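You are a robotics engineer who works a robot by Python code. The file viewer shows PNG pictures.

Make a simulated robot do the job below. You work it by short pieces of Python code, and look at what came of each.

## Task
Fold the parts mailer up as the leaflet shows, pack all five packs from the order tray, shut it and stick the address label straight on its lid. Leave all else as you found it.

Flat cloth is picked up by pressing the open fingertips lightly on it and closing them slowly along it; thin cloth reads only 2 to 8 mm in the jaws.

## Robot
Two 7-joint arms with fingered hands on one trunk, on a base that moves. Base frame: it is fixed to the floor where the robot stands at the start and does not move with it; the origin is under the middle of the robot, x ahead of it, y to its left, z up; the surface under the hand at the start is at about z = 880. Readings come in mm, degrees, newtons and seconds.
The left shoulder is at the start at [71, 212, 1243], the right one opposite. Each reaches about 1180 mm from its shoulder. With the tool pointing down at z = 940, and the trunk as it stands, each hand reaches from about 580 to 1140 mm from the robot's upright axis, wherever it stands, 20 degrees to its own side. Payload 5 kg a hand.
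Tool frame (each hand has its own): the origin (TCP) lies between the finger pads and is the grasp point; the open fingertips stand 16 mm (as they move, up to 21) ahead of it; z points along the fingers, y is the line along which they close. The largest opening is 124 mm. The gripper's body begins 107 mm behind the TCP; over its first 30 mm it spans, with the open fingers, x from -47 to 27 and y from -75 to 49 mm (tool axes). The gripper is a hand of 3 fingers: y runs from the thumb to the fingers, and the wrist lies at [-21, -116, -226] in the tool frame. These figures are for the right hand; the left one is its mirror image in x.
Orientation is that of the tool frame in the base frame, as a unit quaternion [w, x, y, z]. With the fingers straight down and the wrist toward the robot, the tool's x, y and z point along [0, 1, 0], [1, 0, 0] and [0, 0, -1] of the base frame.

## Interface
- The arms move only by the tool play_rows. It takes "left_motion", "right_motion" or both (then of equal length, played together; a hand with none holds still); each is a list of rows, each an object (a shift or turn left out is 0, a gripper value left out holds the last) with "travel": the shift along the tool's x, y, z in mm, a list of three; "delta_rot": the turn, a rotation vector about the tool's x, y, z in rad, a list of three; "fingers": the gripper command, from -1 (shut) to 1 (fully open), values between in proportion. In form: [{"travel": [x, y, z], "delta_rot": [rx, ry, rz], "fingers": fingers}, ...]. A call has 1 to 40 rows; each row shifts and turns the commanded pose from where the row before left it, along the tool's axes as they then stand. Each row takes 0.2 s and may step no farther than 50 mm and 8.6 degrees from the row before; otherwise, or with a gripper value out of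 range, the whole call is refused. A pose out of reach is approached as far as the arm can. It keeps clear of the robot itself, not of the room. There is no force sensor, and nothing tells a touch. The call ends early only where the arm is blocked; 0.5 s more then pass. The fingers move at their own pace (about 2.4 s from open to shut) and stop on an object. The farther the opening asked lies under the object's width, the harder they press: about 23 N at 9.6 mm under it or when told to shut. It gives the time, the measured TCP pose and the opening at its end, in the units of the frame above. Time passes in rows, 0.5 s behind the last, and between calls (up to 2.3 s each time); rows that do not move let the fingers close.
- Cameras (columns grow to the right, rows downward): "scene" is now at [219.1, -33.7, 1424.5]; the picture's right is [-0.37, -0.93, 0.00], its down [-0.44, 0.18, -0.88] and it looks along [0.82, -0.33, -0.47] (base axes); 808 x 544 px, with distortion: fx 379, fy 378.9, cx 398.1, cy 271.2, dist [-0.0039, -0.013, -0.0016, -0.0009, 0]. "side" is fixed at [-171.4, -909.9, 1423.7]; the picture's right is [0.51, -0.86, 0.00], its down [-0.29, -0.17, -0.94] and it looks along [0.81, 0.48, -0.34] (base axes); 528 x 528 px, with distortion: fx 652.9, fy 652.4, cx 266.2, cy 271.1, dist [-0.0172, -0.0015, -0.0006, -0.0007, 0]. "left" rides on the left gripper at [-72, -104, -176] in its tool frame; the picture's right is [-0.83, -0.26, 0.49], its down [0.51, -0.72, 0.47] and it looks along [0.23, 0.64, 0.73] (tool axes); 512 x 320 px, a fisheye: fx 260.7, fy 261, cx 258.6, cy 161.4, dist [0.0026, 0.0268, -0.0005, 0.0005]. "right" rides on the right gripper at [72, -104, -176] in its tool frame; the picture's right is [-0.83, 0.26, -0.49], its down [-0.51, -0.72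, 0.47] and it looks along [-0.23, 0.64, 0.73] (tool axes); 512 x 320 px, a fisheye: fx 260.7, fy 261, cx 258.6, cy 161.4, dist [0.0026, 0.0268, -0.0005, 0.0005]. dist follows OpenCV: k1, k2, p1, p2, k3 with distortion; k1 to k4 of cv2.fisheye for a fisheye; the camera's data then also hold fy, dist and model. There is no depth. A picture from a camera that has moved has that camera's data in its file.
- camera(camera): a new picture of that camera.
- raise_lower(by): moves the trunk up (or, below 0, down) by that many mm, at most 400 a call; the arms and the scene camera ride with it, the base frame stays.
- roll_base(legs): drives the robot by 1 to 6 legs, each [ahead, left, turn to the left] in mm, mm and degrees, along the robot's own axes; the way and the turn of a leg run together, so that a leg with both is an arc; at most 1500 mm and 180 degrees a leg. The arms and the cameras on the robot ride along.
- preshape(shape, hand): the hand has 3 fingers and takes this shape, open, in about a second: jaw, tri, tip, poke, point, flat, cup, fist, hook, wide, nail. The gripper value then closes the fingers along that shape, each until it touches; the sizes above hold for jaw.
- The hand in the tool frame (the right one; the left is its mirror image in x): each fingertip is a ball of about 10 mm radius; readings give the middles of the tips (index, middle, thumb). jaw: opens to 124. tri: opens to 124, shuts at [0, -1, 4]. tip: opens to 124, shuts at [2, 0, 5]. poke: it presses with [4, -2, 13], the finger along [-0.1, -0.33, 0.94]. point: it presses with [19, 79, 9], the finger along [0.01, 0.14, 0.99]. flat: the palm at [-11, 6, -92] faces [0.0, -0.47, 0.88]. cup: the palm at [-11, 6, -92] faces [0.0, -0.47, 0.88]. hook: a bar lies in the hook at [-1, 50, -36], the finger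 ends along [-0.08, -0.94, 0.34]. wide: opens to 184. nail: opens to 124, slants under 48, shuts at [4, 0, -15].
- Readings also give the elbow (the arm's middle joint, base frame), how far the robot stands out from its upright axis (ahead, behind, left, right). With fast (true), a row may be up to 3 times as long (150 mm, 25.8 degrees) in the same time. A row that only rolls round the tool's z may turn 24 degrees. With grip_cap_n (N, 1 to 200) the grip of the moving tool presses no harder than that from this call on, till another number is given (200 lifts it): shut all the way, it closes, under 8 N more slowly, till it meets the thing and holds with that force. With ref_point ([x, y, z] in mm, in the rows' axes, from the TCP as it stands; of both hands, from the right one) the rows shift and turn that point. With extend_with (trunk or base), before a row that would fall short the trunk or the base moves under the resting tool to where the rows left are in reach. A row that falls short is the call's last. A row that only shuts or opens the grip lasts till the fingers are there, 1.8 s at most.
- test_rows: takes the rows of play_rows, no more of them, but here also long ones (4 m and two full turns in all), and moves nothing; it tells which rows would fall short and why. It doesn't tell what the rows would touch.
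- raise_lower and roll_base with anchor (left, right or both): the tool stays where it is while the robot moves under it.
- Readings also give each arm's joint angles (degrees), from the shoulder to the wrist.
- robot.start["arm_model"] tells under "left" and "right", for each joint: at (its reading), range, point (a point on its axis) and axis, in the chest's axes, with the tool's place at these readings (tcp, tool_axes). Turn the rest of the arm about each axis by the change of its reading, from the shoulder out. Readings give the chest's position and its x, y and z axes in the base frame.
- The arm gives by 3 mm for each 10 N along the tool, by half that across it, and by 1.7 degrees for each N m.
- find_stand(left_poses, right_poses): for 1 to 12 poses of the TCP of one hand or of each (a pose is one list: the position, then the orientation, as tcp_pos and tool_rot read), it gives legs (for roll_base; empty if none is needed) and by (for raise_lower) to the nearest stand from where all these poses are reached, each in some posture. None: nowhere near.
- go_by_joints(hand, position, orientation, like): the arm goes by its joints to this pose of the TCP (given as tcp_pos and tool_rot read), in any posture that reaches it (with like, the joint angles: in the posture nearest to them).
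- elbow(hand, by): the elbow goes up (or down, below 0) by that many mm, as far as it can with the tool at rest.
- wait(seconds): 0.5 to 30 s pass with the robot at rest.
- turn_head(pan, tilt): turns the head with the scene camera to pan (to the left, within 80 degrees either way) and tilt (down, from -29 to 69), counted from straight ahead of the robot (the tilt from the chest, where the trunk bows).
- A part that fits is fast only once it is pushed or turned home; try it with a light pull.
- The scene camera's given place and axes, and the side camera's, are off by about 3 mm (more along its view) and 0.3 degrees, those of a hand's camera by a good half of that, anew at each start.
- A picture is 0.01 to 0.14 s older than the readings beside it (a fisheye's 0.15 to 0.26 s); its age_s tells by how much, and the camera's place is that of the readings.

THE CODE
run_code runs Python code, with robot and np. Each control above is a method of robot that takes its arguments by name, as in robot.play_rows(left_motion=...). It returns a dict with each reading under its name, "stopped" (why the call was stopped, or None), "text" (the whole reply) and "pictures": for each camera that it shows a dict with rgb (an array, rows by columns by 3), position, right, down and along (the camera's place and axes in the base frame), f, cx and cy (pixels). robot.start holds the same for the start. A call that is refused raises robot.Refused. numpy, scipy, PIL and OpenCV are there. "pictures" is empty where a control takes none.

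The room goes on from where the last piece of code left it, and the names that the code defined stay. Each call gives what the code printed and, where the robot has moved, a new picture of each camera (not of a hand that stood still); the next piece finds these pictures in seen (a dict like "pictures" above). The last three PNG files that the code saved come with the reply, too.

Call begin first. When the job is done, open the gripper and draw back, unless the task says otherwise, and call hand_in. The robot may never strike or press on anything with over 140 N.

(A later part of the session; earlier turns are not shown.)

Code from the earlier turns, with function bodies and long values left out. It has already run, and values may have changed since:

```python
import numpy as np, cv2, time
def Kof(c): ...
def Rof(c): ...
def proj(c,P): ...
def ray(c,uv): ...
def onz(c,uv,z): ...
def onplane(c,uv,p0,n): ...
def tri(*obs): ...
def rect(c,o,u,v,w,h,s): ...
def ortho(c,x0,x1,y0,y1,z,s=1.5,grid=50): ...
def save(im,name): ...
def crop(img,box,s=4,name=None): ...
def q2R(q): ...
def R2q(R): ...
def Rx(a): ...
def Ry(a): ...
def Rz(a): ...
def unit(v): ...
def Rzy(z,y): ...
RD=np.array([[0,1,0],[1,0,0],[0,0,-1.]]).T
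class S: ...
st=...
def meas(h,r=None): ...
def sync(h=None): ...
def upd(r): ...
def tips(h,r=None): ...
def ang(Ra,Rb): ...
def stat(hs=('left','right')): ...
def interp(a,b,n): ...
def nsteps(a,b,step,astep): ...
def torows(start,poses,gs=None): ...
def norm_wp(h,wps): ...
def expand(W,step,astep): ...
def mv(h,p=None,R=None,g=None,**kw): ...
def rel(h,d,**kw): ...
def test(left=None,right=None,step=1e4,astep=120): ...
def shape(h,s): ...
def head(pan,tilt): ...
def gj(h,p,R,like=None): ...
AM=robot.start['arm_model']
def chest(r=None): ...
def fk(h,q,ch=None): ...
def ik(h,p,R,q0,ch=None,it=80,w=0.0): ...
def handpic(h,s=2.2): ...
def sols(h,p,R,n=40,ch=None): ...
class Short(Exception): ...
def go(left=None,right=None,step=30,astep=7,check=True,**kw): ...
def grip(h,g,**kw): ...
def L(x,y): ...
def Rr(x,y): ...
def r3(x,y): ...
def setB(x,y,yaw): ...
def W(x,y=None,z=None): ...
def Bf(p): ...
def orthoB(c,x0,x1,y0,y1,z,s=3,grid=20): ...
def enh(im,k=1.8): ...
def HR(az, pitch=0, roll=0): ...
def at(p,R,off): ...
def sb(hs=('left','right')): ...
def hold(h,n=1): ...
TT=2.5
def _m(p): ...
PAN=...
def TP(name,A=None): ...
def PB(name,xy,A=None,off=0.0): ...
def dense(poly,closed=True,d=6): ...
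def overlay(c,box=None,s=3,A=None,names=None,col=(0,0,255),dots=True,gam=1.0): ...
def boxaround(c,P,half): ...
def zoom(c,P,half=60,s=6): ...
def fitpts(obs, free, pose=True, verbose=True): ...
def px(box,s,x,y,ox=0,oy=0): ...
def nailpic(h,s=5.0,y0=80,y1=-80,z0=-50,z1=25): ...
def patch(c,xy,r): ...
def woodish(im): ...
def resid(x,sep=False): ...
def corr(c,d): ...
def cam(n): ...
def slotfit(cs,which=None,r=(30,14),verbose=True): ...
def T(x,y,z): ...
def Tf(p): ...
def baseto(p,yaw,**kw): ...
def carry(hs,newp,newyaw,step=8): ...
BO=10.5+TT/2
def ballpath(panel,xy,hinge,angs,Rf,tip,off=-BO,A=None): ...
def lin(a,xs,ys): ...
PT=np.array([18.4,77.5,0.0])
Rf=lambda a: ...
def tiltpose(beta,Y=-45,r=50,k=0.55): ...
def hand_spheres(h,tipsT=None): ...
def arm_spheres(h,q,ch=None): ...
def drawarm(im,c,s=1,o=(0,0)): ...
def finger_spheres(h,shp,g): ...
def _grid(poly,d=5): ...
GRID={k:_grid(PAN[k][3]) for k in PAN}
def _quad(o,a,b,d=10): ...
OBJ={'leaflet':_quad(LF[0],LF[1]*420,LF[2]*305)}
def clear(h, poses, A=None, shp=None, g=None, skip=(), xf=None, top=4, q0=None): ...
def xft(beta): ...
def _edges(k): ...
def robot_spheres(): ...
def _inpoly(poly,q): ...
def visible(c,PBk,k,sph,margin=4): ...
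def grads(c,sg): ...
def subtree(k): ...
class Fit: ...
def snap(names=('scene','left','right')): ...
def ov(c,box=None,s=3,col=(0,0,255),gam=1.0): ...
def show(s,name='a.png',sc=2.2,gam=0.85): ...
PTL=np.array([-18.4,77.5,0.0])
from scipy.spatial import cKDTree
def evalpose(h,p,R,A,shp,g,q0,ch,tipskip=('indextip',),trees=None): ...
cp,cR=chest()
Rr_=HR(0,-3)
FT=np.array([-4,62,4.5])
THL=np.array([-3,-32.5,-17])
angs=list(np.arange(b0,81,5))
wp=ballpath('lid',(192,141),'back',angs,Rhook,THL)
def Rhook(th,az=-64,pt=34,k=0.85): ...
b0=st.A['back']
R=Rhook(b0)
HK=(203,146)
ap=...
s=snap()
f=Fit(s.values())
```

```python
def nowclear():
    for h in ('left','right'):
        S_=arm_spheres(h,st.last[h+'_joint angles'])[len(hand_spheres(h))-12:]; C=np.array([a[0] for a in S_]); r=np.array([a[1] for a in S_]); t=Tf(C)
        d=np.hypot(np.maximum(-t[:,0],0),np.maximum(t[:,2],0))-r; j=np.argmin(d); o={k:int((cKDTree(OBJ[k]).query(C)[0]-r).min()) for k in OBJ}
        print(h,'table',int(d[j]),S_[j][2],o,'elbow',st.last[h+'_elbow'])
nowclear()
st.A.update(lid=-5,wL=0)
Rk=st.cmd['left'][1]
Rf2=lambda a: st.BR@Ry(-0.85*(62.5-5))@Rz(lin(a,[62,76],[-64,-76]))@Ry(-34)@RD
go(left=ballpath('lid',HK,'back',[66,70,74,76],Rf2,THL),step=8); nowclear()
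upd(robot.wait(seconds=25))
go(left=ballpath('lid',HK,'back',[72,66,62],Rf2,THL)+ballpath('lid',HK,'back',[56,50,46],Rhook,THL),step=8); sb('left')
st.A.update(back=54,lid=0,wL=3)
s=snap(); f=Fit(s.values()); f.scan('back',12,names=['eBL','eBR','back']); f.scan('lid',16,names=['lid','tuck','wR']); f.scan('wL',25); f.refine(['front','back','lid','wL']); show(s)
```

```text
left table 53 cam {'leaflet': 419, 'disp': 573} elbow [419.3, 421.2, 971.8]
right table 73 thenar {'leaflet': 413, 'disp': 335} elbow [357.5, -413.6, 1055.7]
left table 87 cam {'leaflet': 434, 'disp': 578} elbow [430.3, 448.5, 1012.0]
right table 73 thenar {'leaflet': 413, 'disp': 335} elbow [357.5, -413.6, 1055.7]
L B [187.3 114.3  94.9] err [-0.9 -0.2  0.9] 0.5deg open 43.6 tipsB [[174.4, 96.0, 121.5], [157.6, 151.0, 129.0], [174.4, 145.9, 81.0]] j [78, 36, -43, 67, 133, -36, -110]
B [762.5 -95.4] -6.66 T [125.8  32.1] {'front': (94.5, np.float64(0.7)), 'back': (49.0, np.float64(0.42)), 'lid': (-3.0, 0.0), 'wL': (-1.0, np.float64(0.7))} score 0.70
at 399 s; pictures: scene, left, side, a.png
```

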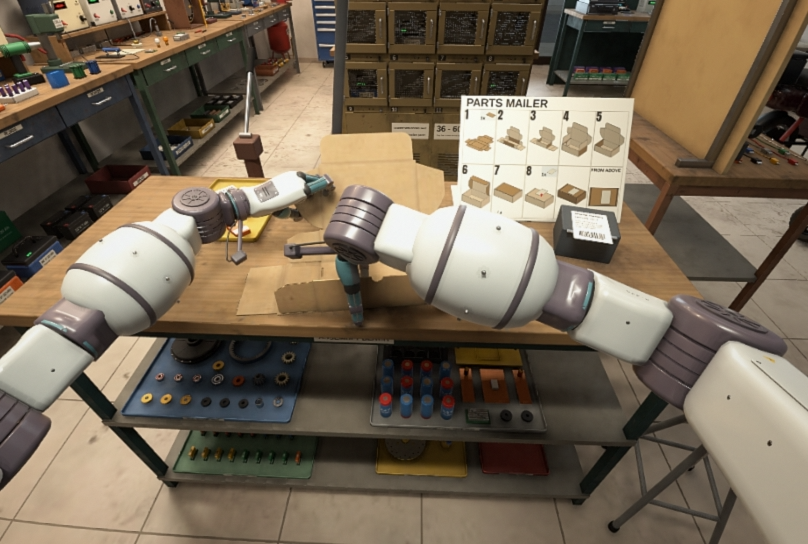

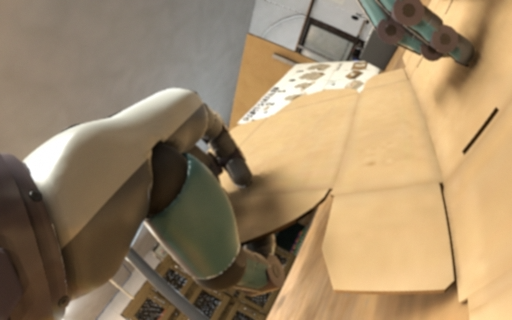

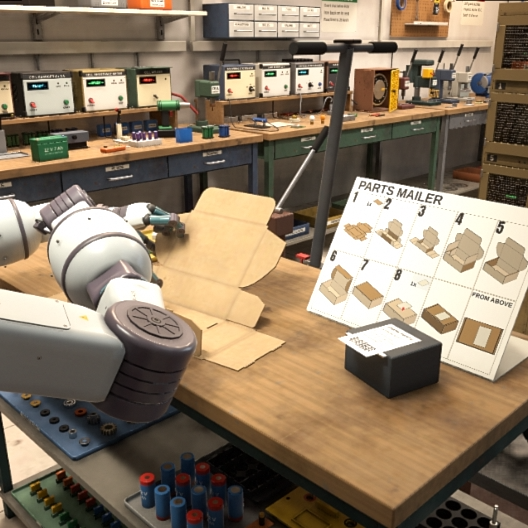

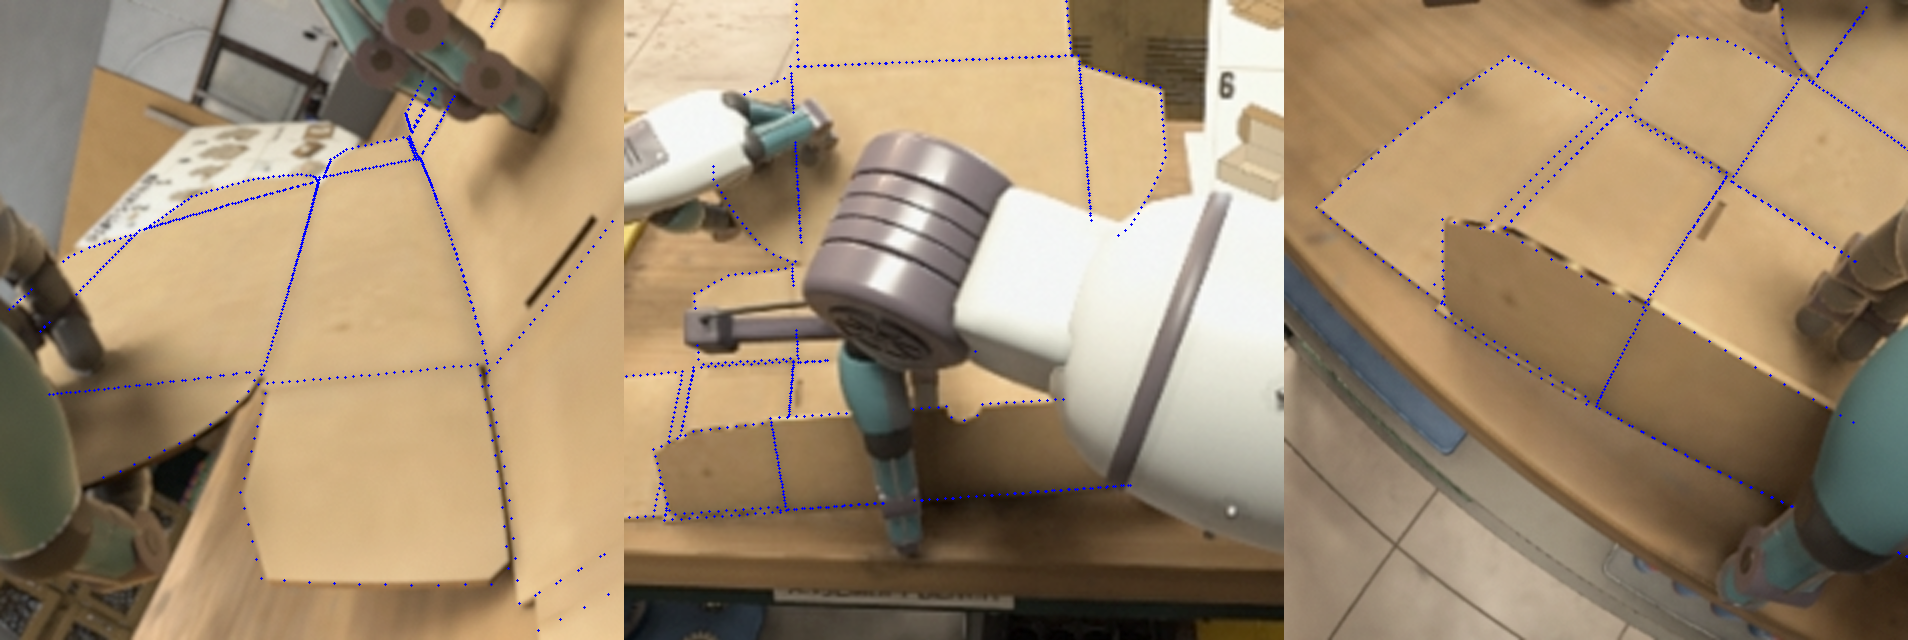

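```python
st.A.update(wL=0)
for az,x,y,g in [(60,-18,-40,0.6),(65,-20,-40,0.6),(50,-15,-40,0.4),(70,-22,-35,0.7)]:
    print(az,x,y,g); clear('right',[(W(x,y,19),HR(az))],A={'back':113,'lid':3},g=g,skip=('indextip','middletip','thumbtip'),top=5)
def Rf3(a): return st.BR@Ry(-lin(a,[46,62,118],[0.85*41,0.85*57,55]))@Rz(lin(a,[62,76,100,118],[-64,-76,-92,-100]))@Ry(-34)@RD
angs=list(range(50,120,4)); wp=ballpath('lid',HK,'back',angs,Rf3,THL,A={'lid':-5})
clear('left',wp,A=[{'back':a-6,'lid':3,'wL':9} for a in angs],skip=('thumbtip',),top=6); print(test(left=wp))
```

```text
60 -18 -40 0.6
right clear: [('palm/lid', -10, 0), ('wrist/lid', -9, 0), ('wrist/wR', -9, 0), ('wrist/tuck', -6, 0), ('middle0/lid', -4, 0)]
65 -20 -40 0.6
right clear: [('wrist/wR', -12, 0), ('wrist/lid', -12, 0), ('palm/lid', -10, 0), ('wrist/tuck', -8, 0), ('wristj/tuck', -4, 0)]
50 -15 -40 0.4
right clear: [('palm/lid', -14, 0), ('middle0/lid', -9, 0), ('middle0/back', -6, 0), ('wrist/lid', -1, 0), ('wrist/wR', -1, 0)]
70 -22 -35 0.7
right clear: [('wrist/lid', -16, 0), ('wrist/wR', -14, 0), ('palm/lid', -12, 0), ('wristj/tuck', -10, 0), ('wrist/tuck', -10, 0)]
left clear: [('middle1/wL', -11, 16), ('middletip/wL', -11, 17), ('middle1/lid', -4, 17), ('thenar/wL', 0, 17), ('middle0/lid', 1, 17), ('thumb0/wL', 2, 13)]
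every row is in reach
left fingertips at the last pose, as now bent (base frame): [[771.0, -4.0, 1012.0], [778.0, 46.0, 1041.0], [811.0, 47.0, 1001.0]]
at 399 s; pictures: scene, side
```

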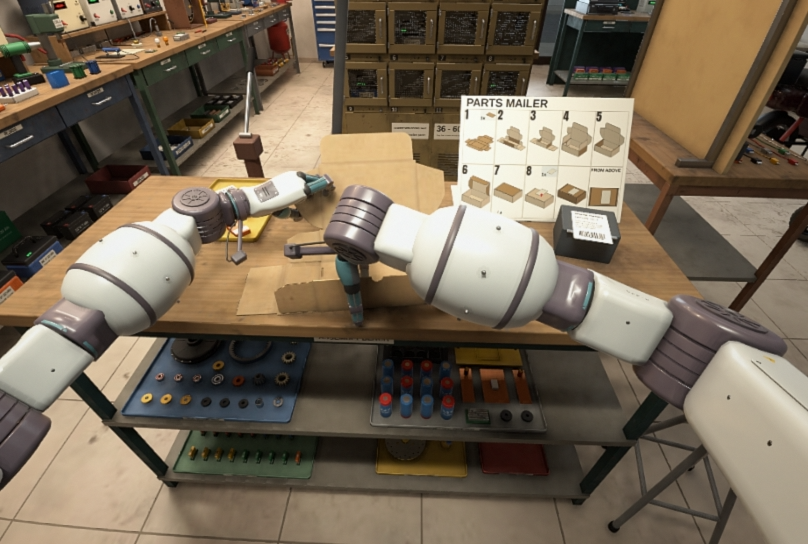

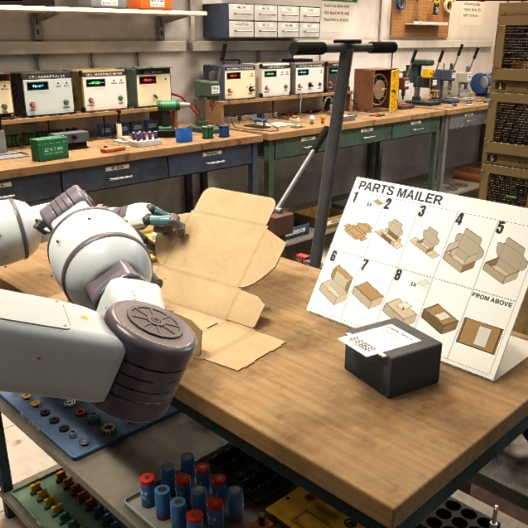

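```python
def Rf3(a): return st.BR@Ry(-lin(a,[46,62,118],[0.85*41,0.85*57,78]))@Rz(lin(a,[62,76,100,118],[-64,-76,-92,-98]))@Ry(-lin(a,[62,118],[34,38]))@RD
angs=list(range(50,120,4)); wp=ballpath('lid',HK,'back',angs,Rf3,THL,A={'lid':-5})
clear('left',wp,A=[{'back':a-6,'lid':3,'wL':9} for a in angs],skip=('thumbtip',),top=8); print(test(left=wp))
clear('right',[st.cmd['right']],A={'back':113,'lid':3},skip=('indextip','middletip','thumbtip'),top=5)
rel('right',[0,0,-2],step=2)
go(left=wp[:12],step=8); nowclear(); sb()
st.A.update(back=88,lid=2,wL=8)
s=snap(); f=Fit(s.values()); f.pose(['sL','iL','sR','iR','front'],rng=7); f.scan('back',12,names=['eBL','eBR','back']); f.scan('lid',16,names=['lid','tuck','wR']); f.scan('wL',25); f.refine(['front','back','lid','wL']); show(s)
```

```text
left clear: [('middle1/wL', 0, 17), ('middletip/wL', 3, 17), ('thumb0/wL', 3, 15), ('thenar/wL', 4, 17), ('thumb1/wL', 6, 13), ('indextip/lid', 11, 4), ('middle1/lid', 12, 17), ('index1/other', 13, 17)]
every row is in reach
left fingertips at the last pose, as now bent (base frame): [[766.0, -1.0, 1001.0], [766.0, 51.0, 1026.0], [811.0, 47.0, 1001.0]]
right clear: [('index1/base', 3, 0), ('index1/table', 5, 0), ('middle1/base', 8, 0), ('thenar/front', 10, 0), ('middle1/table', 11, 0)]
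left table 80 cam {'leaflet': 449, 'disp': 579} elbow [411.9, 467.6, 1000.8]
right table 72 thenar {'leaflet': 412, 'disp': 335} elbow [357.5, -413.6, 1055.7]
L B [ 80.1 110.  135.2] err [-0.7  0.1  1.7] 0.3deg open 42.9 tipsB [[51.5, 92.6, 144.9], [45.0, 147.5, 162.7], [84.9, 145.2, 129.4]] j [72, 43, -38, 84, 129, -48, -135]
R B [-52.3  39.5  20.8] err [0.8 0.4 9.1] 1.9deg open 108.0 tipsB [[10.7, 47.8, 13.9], [8.3, 22.8, 14.7], [-116.7, 40.4, 18.3]] j [91, 22, -72, 100, 35, -87, 65]
B [761.6 -95.3] -6.66 T [124.9  32. ] {'front': (94.5, np.float64(0.68)), 'back': (89.5, np.float64(0.71)), 'lid': (2.0, 0.0), 'wL': (2.5, np.float64(0.84))} score 0.70
at 405 s; pictures: scene, left, side, a.png
```

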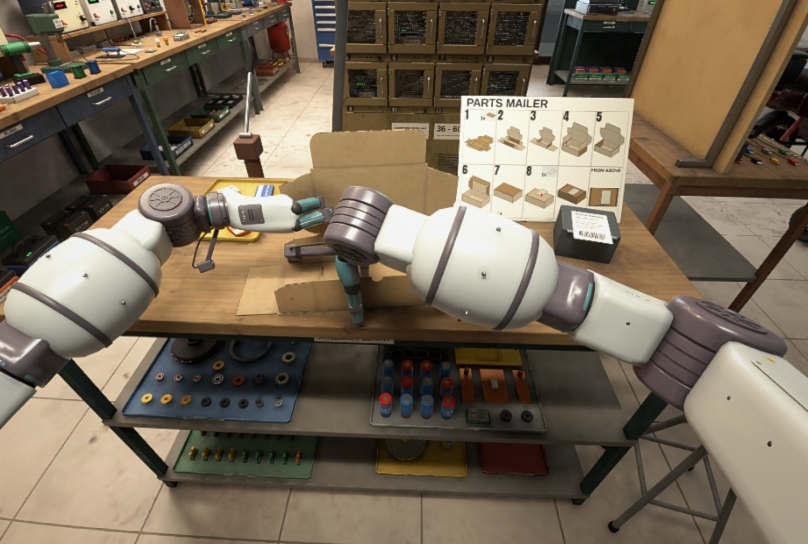

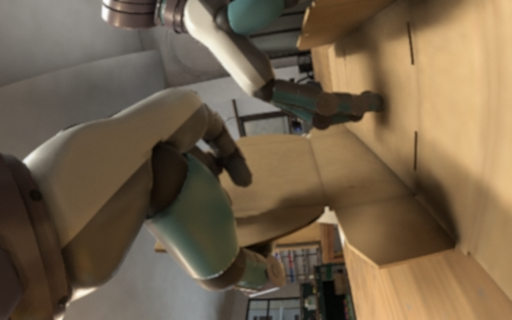

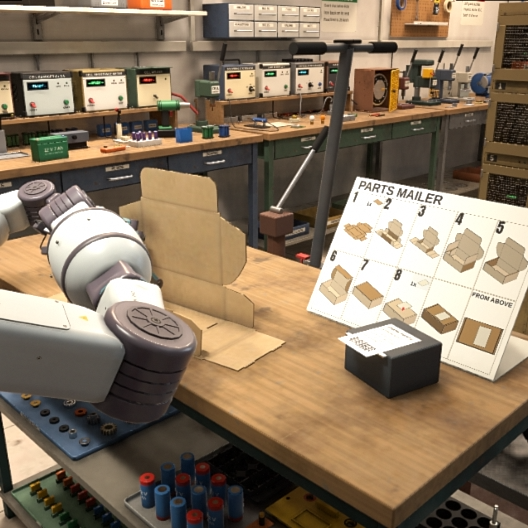

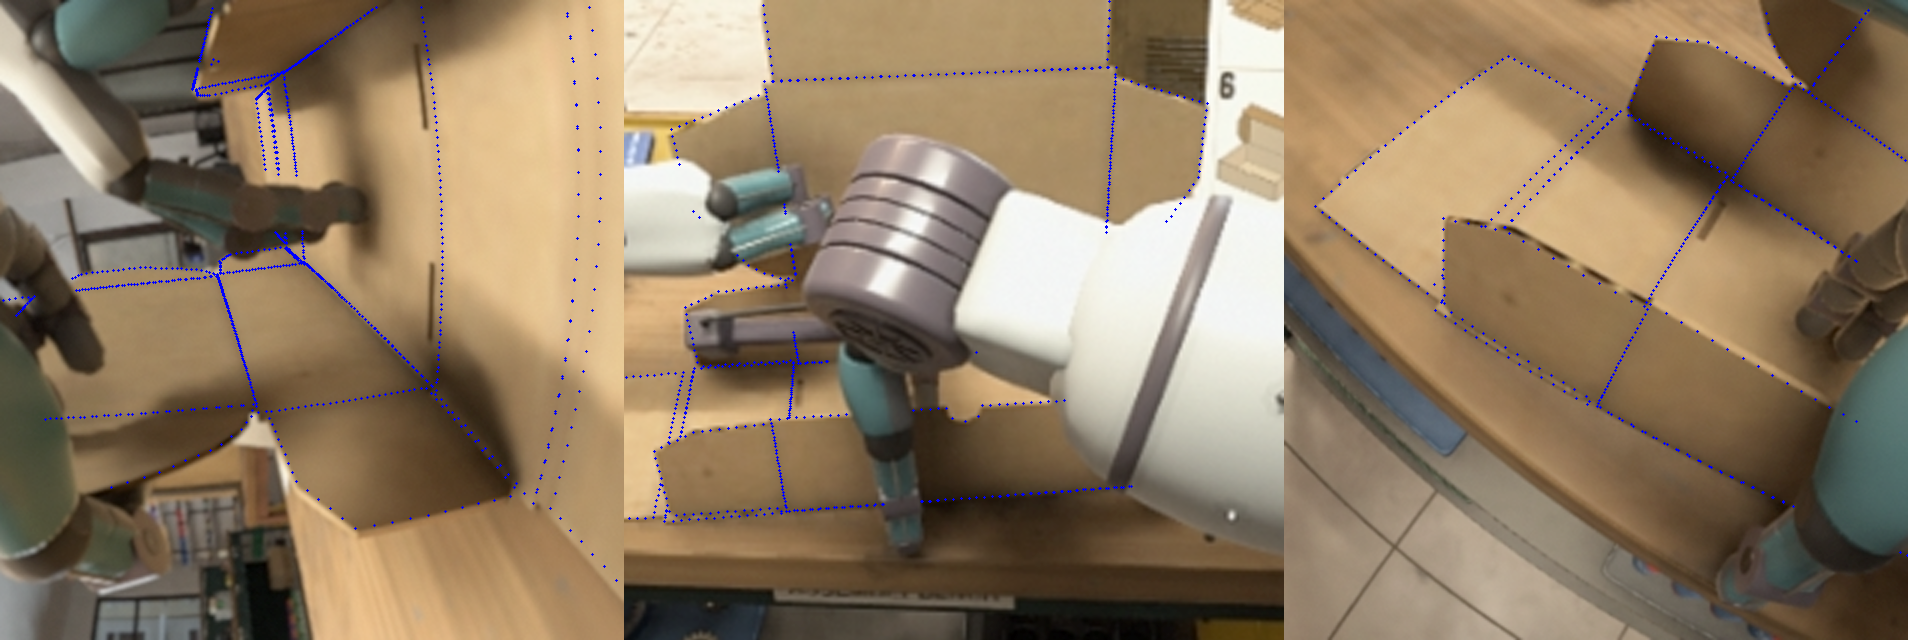

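```python
go(left=ballpath('lid',HK,'back',[98,102,106,110,113,116],Rf3,THL,A={'lid':-5}),step=8); nowclear()
upd(robot.wait(seconds=30))
st.A.update(back=110,lid=3,wL=5)
s=snap(); f=Fit(s.values()); f.scan('back',8,names=['eBL','eBR','back']); f.scan('lid',10,names=['lid','tuck','wR']); f.refine(['front','back','lid','wL'])
go(left=ballpath('lid',HK,'back',[110,104,98,92,87],Rf3,THL,A={'lid':-5}),step=8)
st.A.update(back=88,lid=0,wL=0)
s=snap(); f=Fit(s.values()); f.scan('back',10,names=['eBL','eBR','back']); f.scan('lid',12,names=['lid','tuck','wR']); f.scan('wL',15); f.refine(['front','back','lid','wL']); show(s)
```

```text
left table 78 cam {'leaflet': 468, 'disp': 580} elbow [385.2, 502.8, 1005.1]
right table 72 thenar {'leaflet': 413, 'disp': 335} elbow [357.5, -413.6, 1055.7]
B [763.6 -95.8] -6.66 T [126.9  32. ] {'front': (92.5, np.float64(0.6)), 'back': (111.0, np.float64(0.96)), 'lid': (4.5, 0.0), 'wL': (3.5, np.float64(0.91))} score 0.68
B [763.6 -95.8] -6.66 T [126.9  32. ] {'front': (92.5, np.float64(0.63)), 'back': (88.5, np.float64(0.8)), 'lid': (-4.0, 0.0), 'wL': (-1.0, np.float64(0.8))} score 0.69
at 440 s; pictures: scene, left, side, a.png
```

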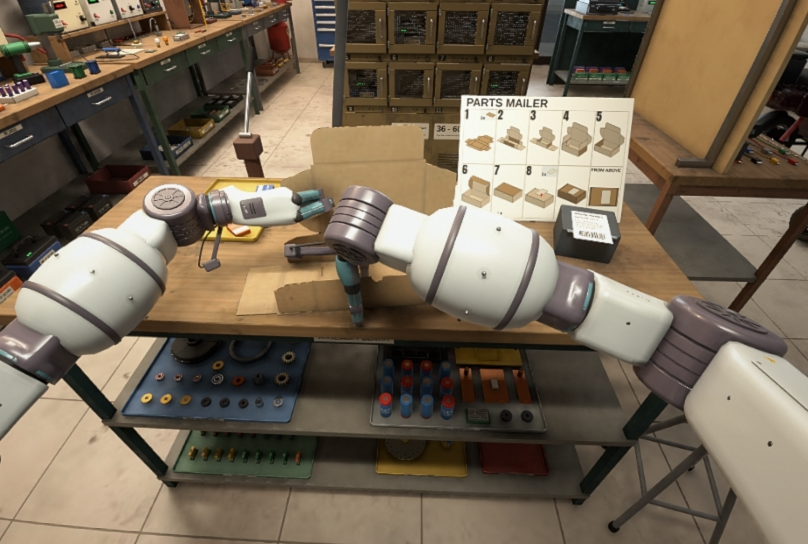

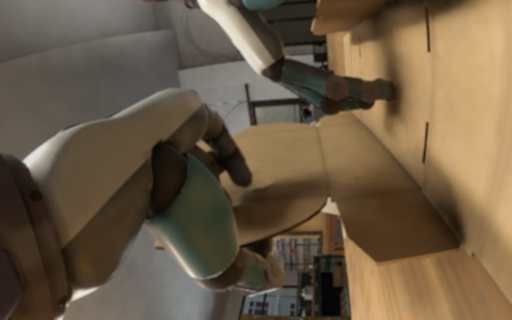

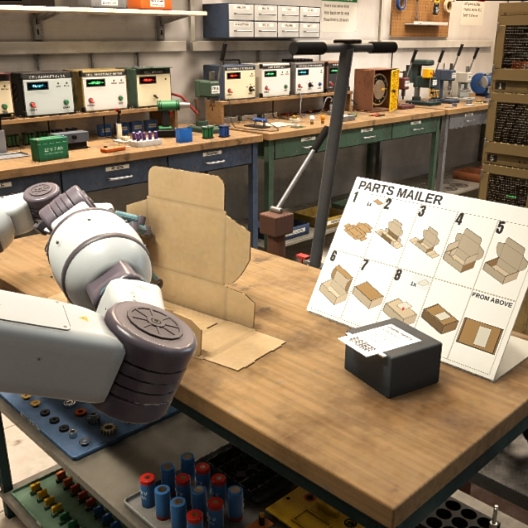

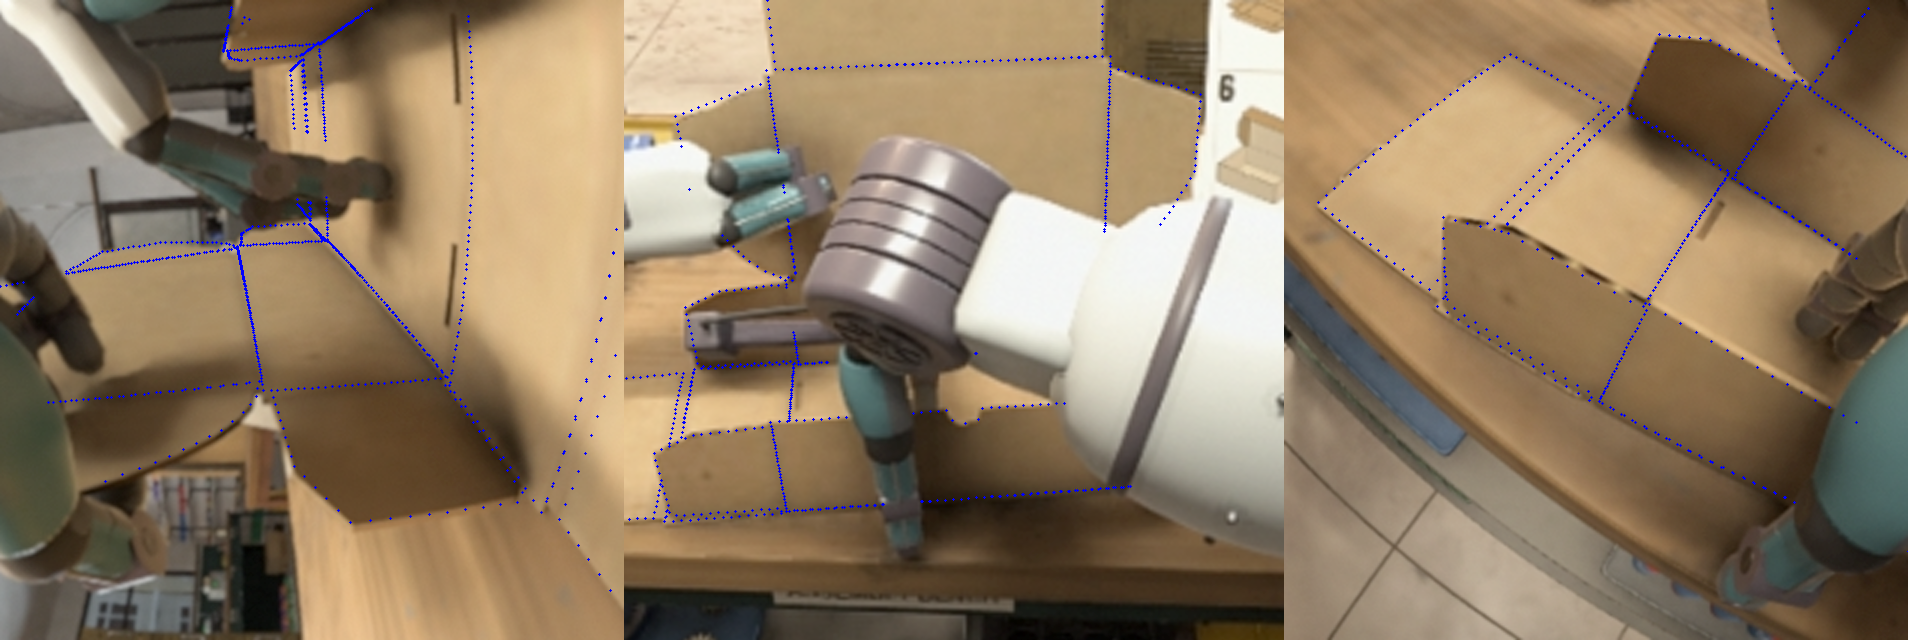

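```python
rel('left',st.BR@[-2,60,0],step=10); 
mv('left',W(10,260,170),HR(-75,10),step=25); shape('left','jaw'); grip('left',0.6)
go(right=[(st.cmd['right'][0]+[0,0,20],),(W(-70,35,130),),(W(-90,-180,150),HR(20))],step=20)
s=snap(); f=Fit(s.values()); f.refine(['front','back','lid','eFL','eFR','eBL','eBR','wL','wR','tuck']); show(s); nowclear()
```

```text
B [761.6 -93.8] -6.66 T [124.5  33.4] {'front': (94.5, np.float64(0.79)), 'back': (88.5, np.float64(0.89)), 'lid': (-4.0, 0.0), 'eFL': (1.0, np.float64(0.55)), 'eFR': (1.5, np.float64(0.72)), 'eBL': (0.5, np.float64(0.68)), 'eBR': (1.5, np.float64(0.47)), 'wL': (-2.5, np.float64(0.68)), 'wR': (-4.0, np.float64(0.62)), 'tuck': (-0.5, np.float64(0.85))} score 0.71
left table 213 thenar {'leaflet': 612, 'disp': 720} elbow [426.6, 548.0, 1177.9]
right table 202 thenar {'leaflet': 407, 'disp': 295} elbow [220.9, -578.9, 1122.5]
at 451 s; pictures: scene, right, left, side, a.png
```

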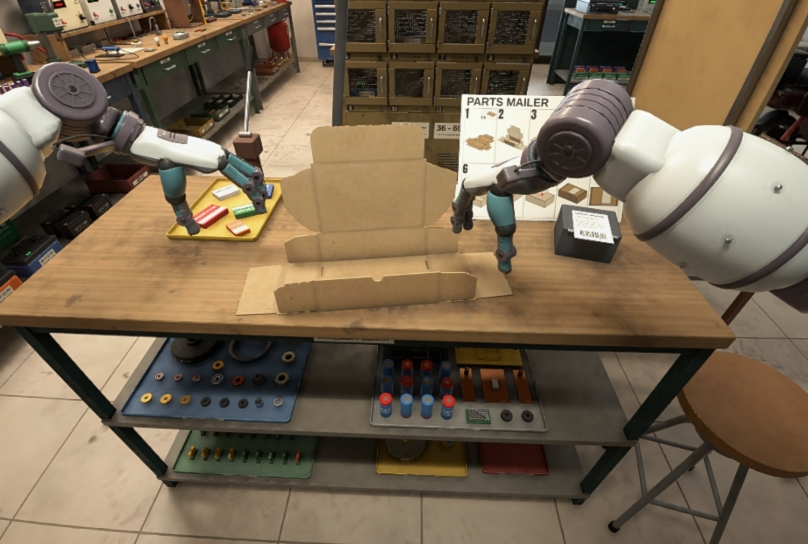

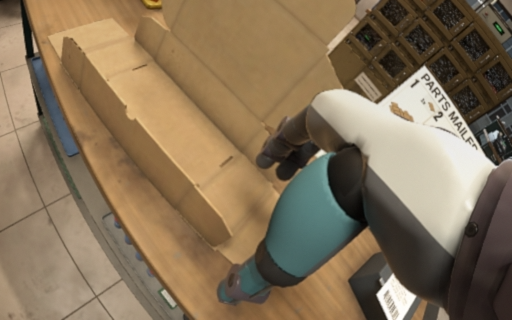

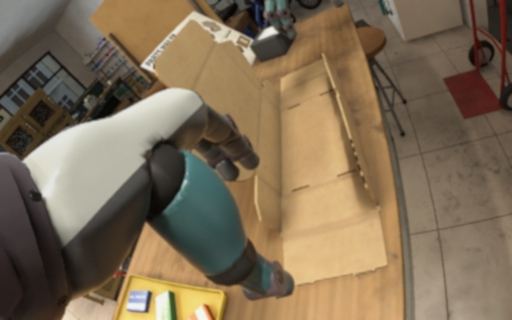

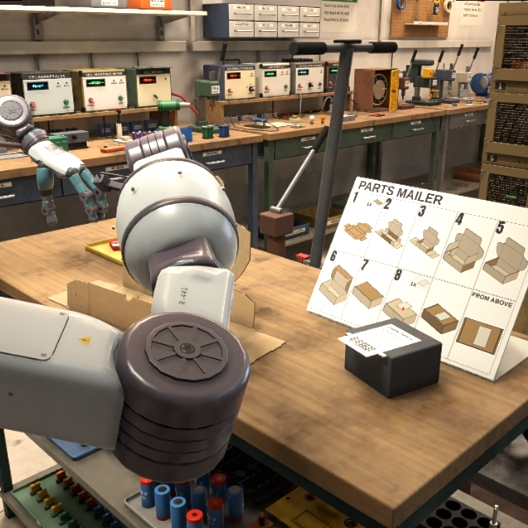

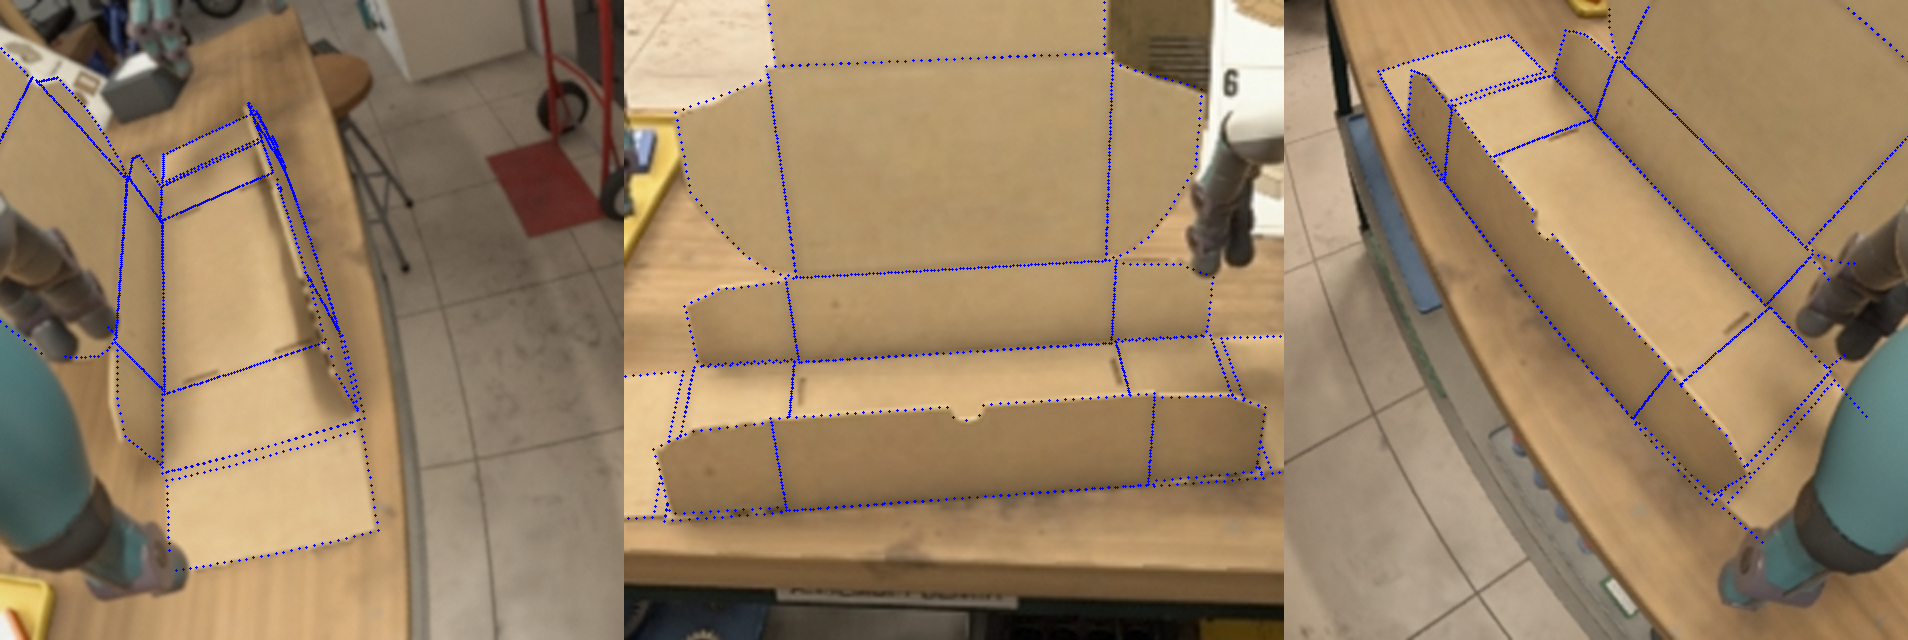

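```python
st.A.update(front=95,eFL=1,eFR=1,eBL=1,eBR=1,wL=-1,wR=-1,tuck=0)
TIPS=('indextip','middletip','thumbtip')
def holdbase(h,x=0,y=35,az=80,g=0.6,press=11,up=130):
    sg=1 if h=='left' else -1; R=HR(-sg*az)
    wp=[(W(x,sg*y,up),R,g),(W(x,sg*y,25),R,g)]
    clear(h,interp(st.cmd[h],wp[0][:2],5)+interp(wp[0][:2],wp[1][:2],5),g=g,skip=[(t,k) for t in TIPS+('index1','middle1','thumb1') for k in ('base','table')])
    go(**{h:wp[:1]},step=30); grip(h,g); go(**{h:wp[1:]},step=20); mv(h,W(x,sg*y,press),step=5)
holdbase('left',x=5)
shape('right','point'); hold('right',3)
R=HR(98,18); Rf=lambda a:R
wp=ballpath('front',(-132,-60),'front',[102,98,94,90,86,82,78,75,72],Rf,PT,off=BO)
pre=[(wp[0][0]+[0,0,90],R),wp[0]]
clear('right',interp(st.cmd['right'],pre[0],6)+interp(pre[0],pre[1],5),top=5); clear('right',wp[2:],A=[{'front':a} for a in [94,90,86,82,78,75,72]],skip=('indextip',),top=5); print(test(right=pre+wp))
```

```text
left clear: [('thumbtip/sL', 23, 9), ('middle0/back', 32, 9), ('middle0/lid', 32, 9), ('middle1/back', 33, 9)]
right clear: [('indextip/front', 5, 9), ('index1/front', 6, 9), ('thumbtip/front', 6, 10), ('thumbtip/eFR', 8, 10), ('thumb1/eFR', 9, 10)]
right clear: [('index1/front', 0, 0), ('thumbtip/front', 0, 0), ('thumbtip/eFR', 1, 0), ('thumb1/eFR', 2, 0), ('thumb1/front', 6, 0)]
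every row is in reach
right fingertips at the last pose, as now bent (base frame): [[672.0, -142.0, 937.0], [708.0, -245.0, 976.0], [670.0, -192.0, 956.0]]
at 460 s; pictures: scene, right, left, side
```

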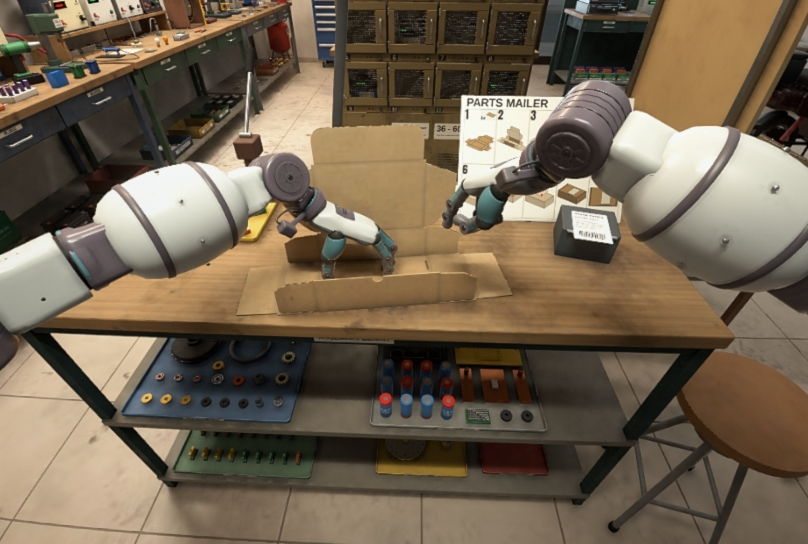

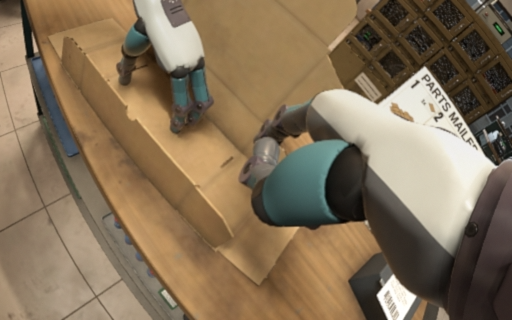

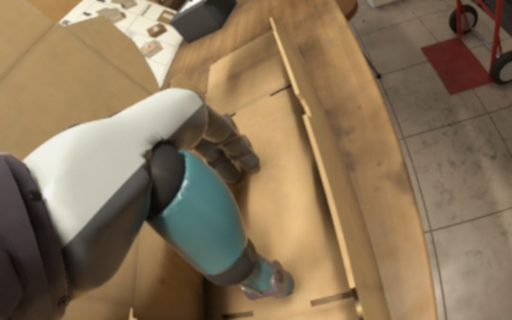

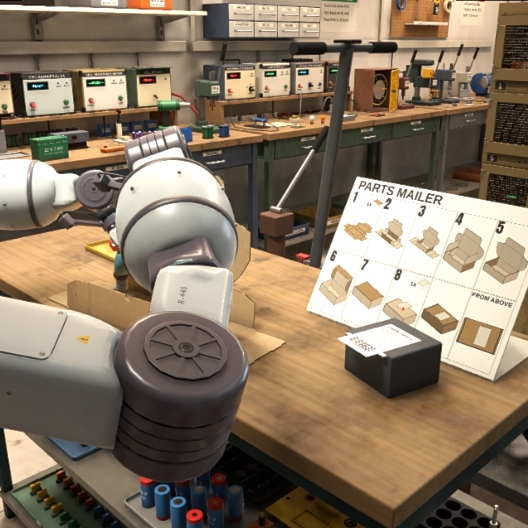

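```python
go(right=pre[:1],step=30); go(right=pre[1:],step=15); go(right=wp[1:],step=5); nowclear()
upd(robot.wait(seconds=20)); st.A['front']=74
s=snap(); f=Fit(s.values()); f.scan('front',8); f.refine(['front'])
go(right=wp[::-1],step=8); st.A['front']=90
s=snap(); f=Fit(s.values()); f.scan('front',8); f.refine(['front','back']); 
save(np.hstack([ov(s['left'],(200,0,512,320),3),ov(s['right'],(0,0,312,320),3)]),'a.png')
```

```text
left table 69 thenar {'leaflet': 375, 'disp': 467} elbow [505.5, 399.9, 1123.8]
right table 65 thenar {'leaflet': 235, 'disp': 111} elbow [290.0, -489.0, 1037.0]
B [762.6 -97.3] -6.31 T [126.4  30.3] {'front': (72.5, np.float64(0.88))} score 0.79
B [762.6 -96.8] -6.31 T [126.2  30.8] {'front': (81.5, np.float64(0.82)), 'back': (88.5, np.float64(0.58))} score 0.77
at 489 s; pictures: scene, right, side, a.png
```

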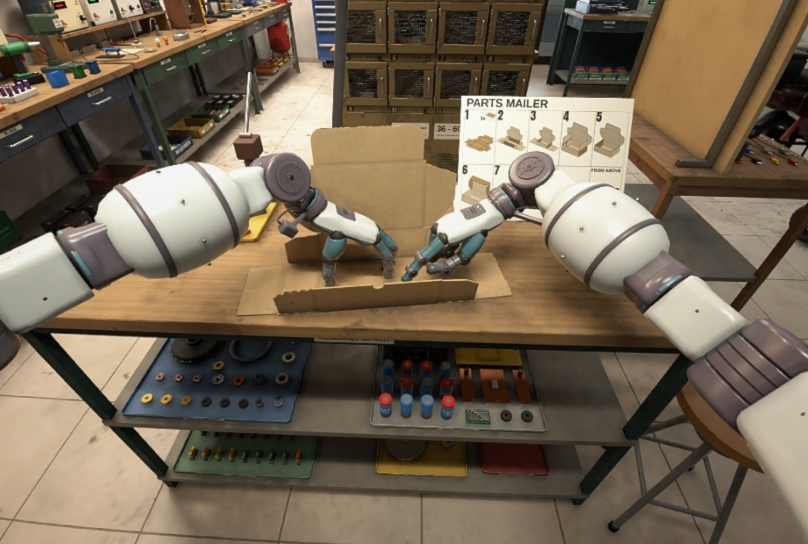

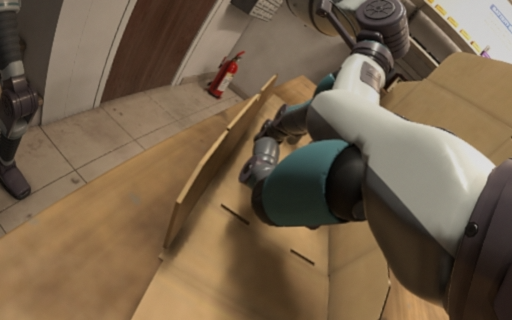

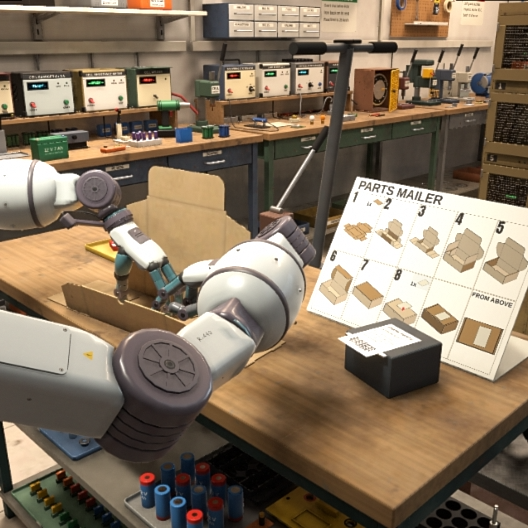

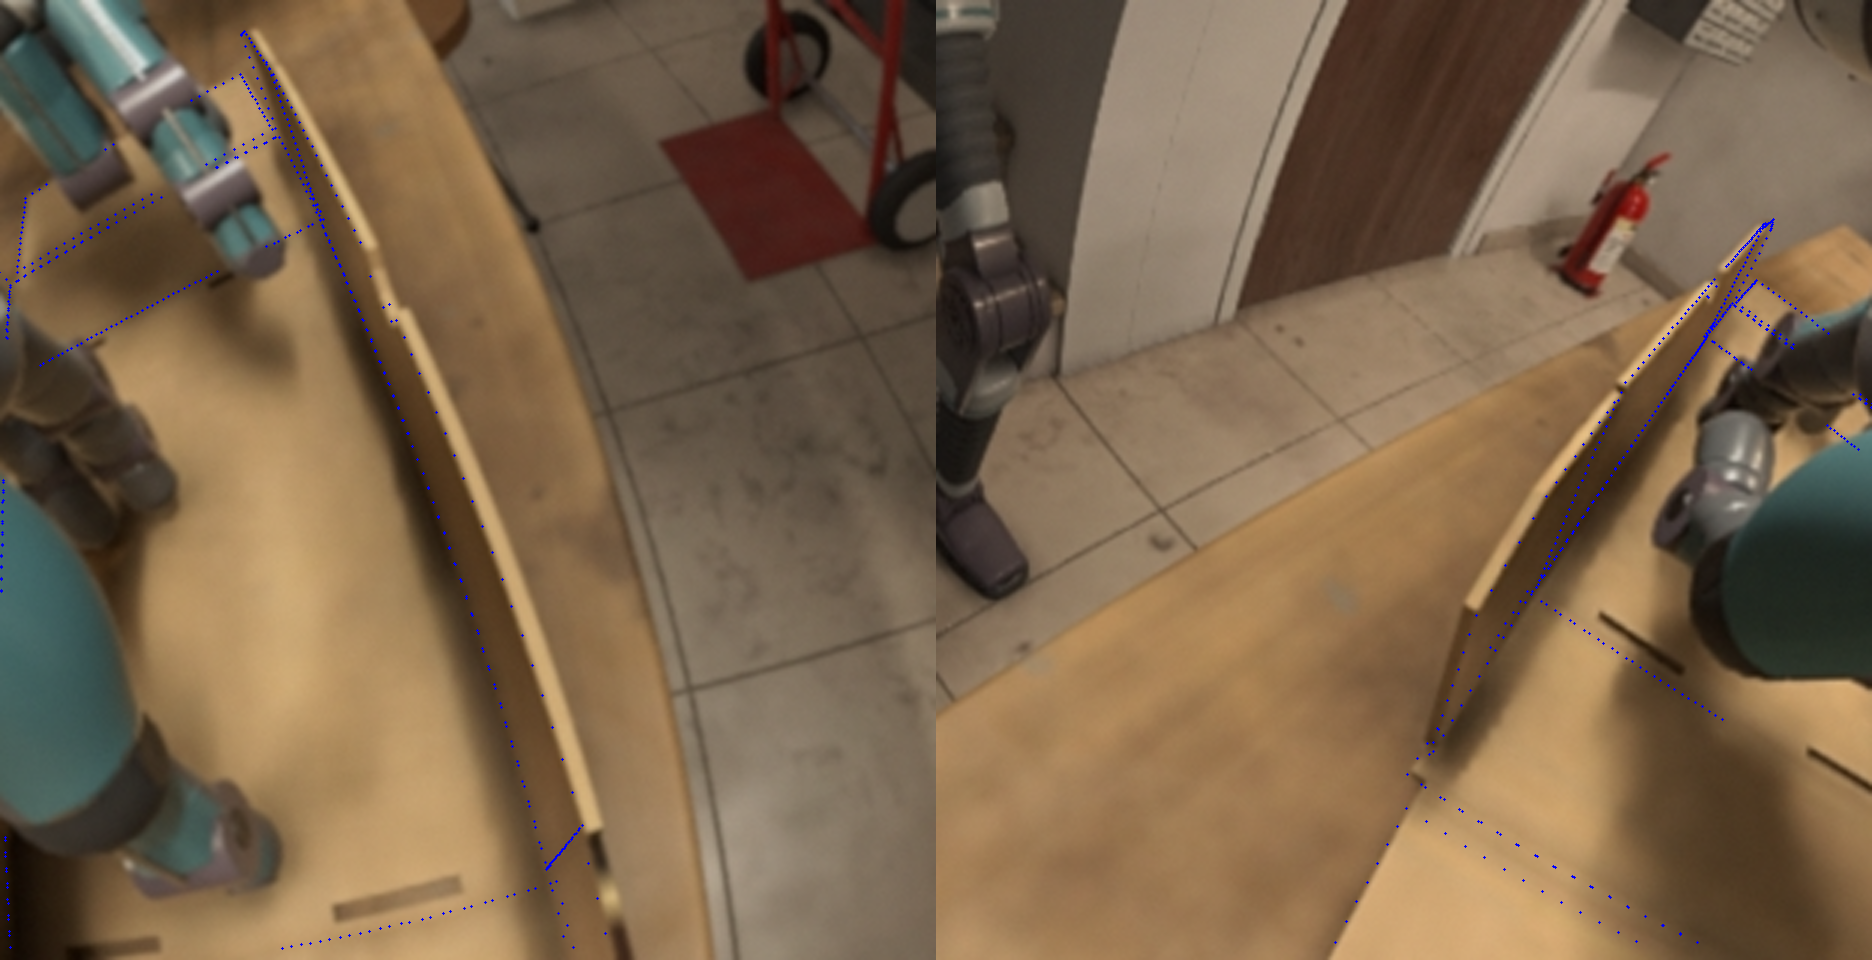

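```python
st.A['front']=81
go(right=pre[:1],step=20)
R=HR(15,22); Rf=lambda a:R
wp=ballpath('front',(-134,-24),'front',[70,76,82,88,94,100,105,109.5],Rf,PT)
pre=[(wp[0][0]+[0,0,100],R),wp[0]]
clear('right',interp(st.cmd['right'],pre[0],6)+interp(pre[0],pre[1],5),top=4)
go(right=pre[:1],step=25); go(right=pre[1:],step=20); go(right=wp[1:],step=6)
st.A['front']=109
s=snap(); f=Fit(s.values()); f.scan('front',8); f.refine(['front']); show(s,'b.png')
```

```text
right clear: [('indextip/front', 7, 9), ('index1/front', 12, 9), ('index0/front', 33, 10), ('indextip/table', 39, 10)]
B [762.6 -95.3] -6.66 T [125.8  32.3] {'front': (108.5, np.float64(0.61))} score 0.69
at 498 s; pictures: scene, right, side, b.png
```

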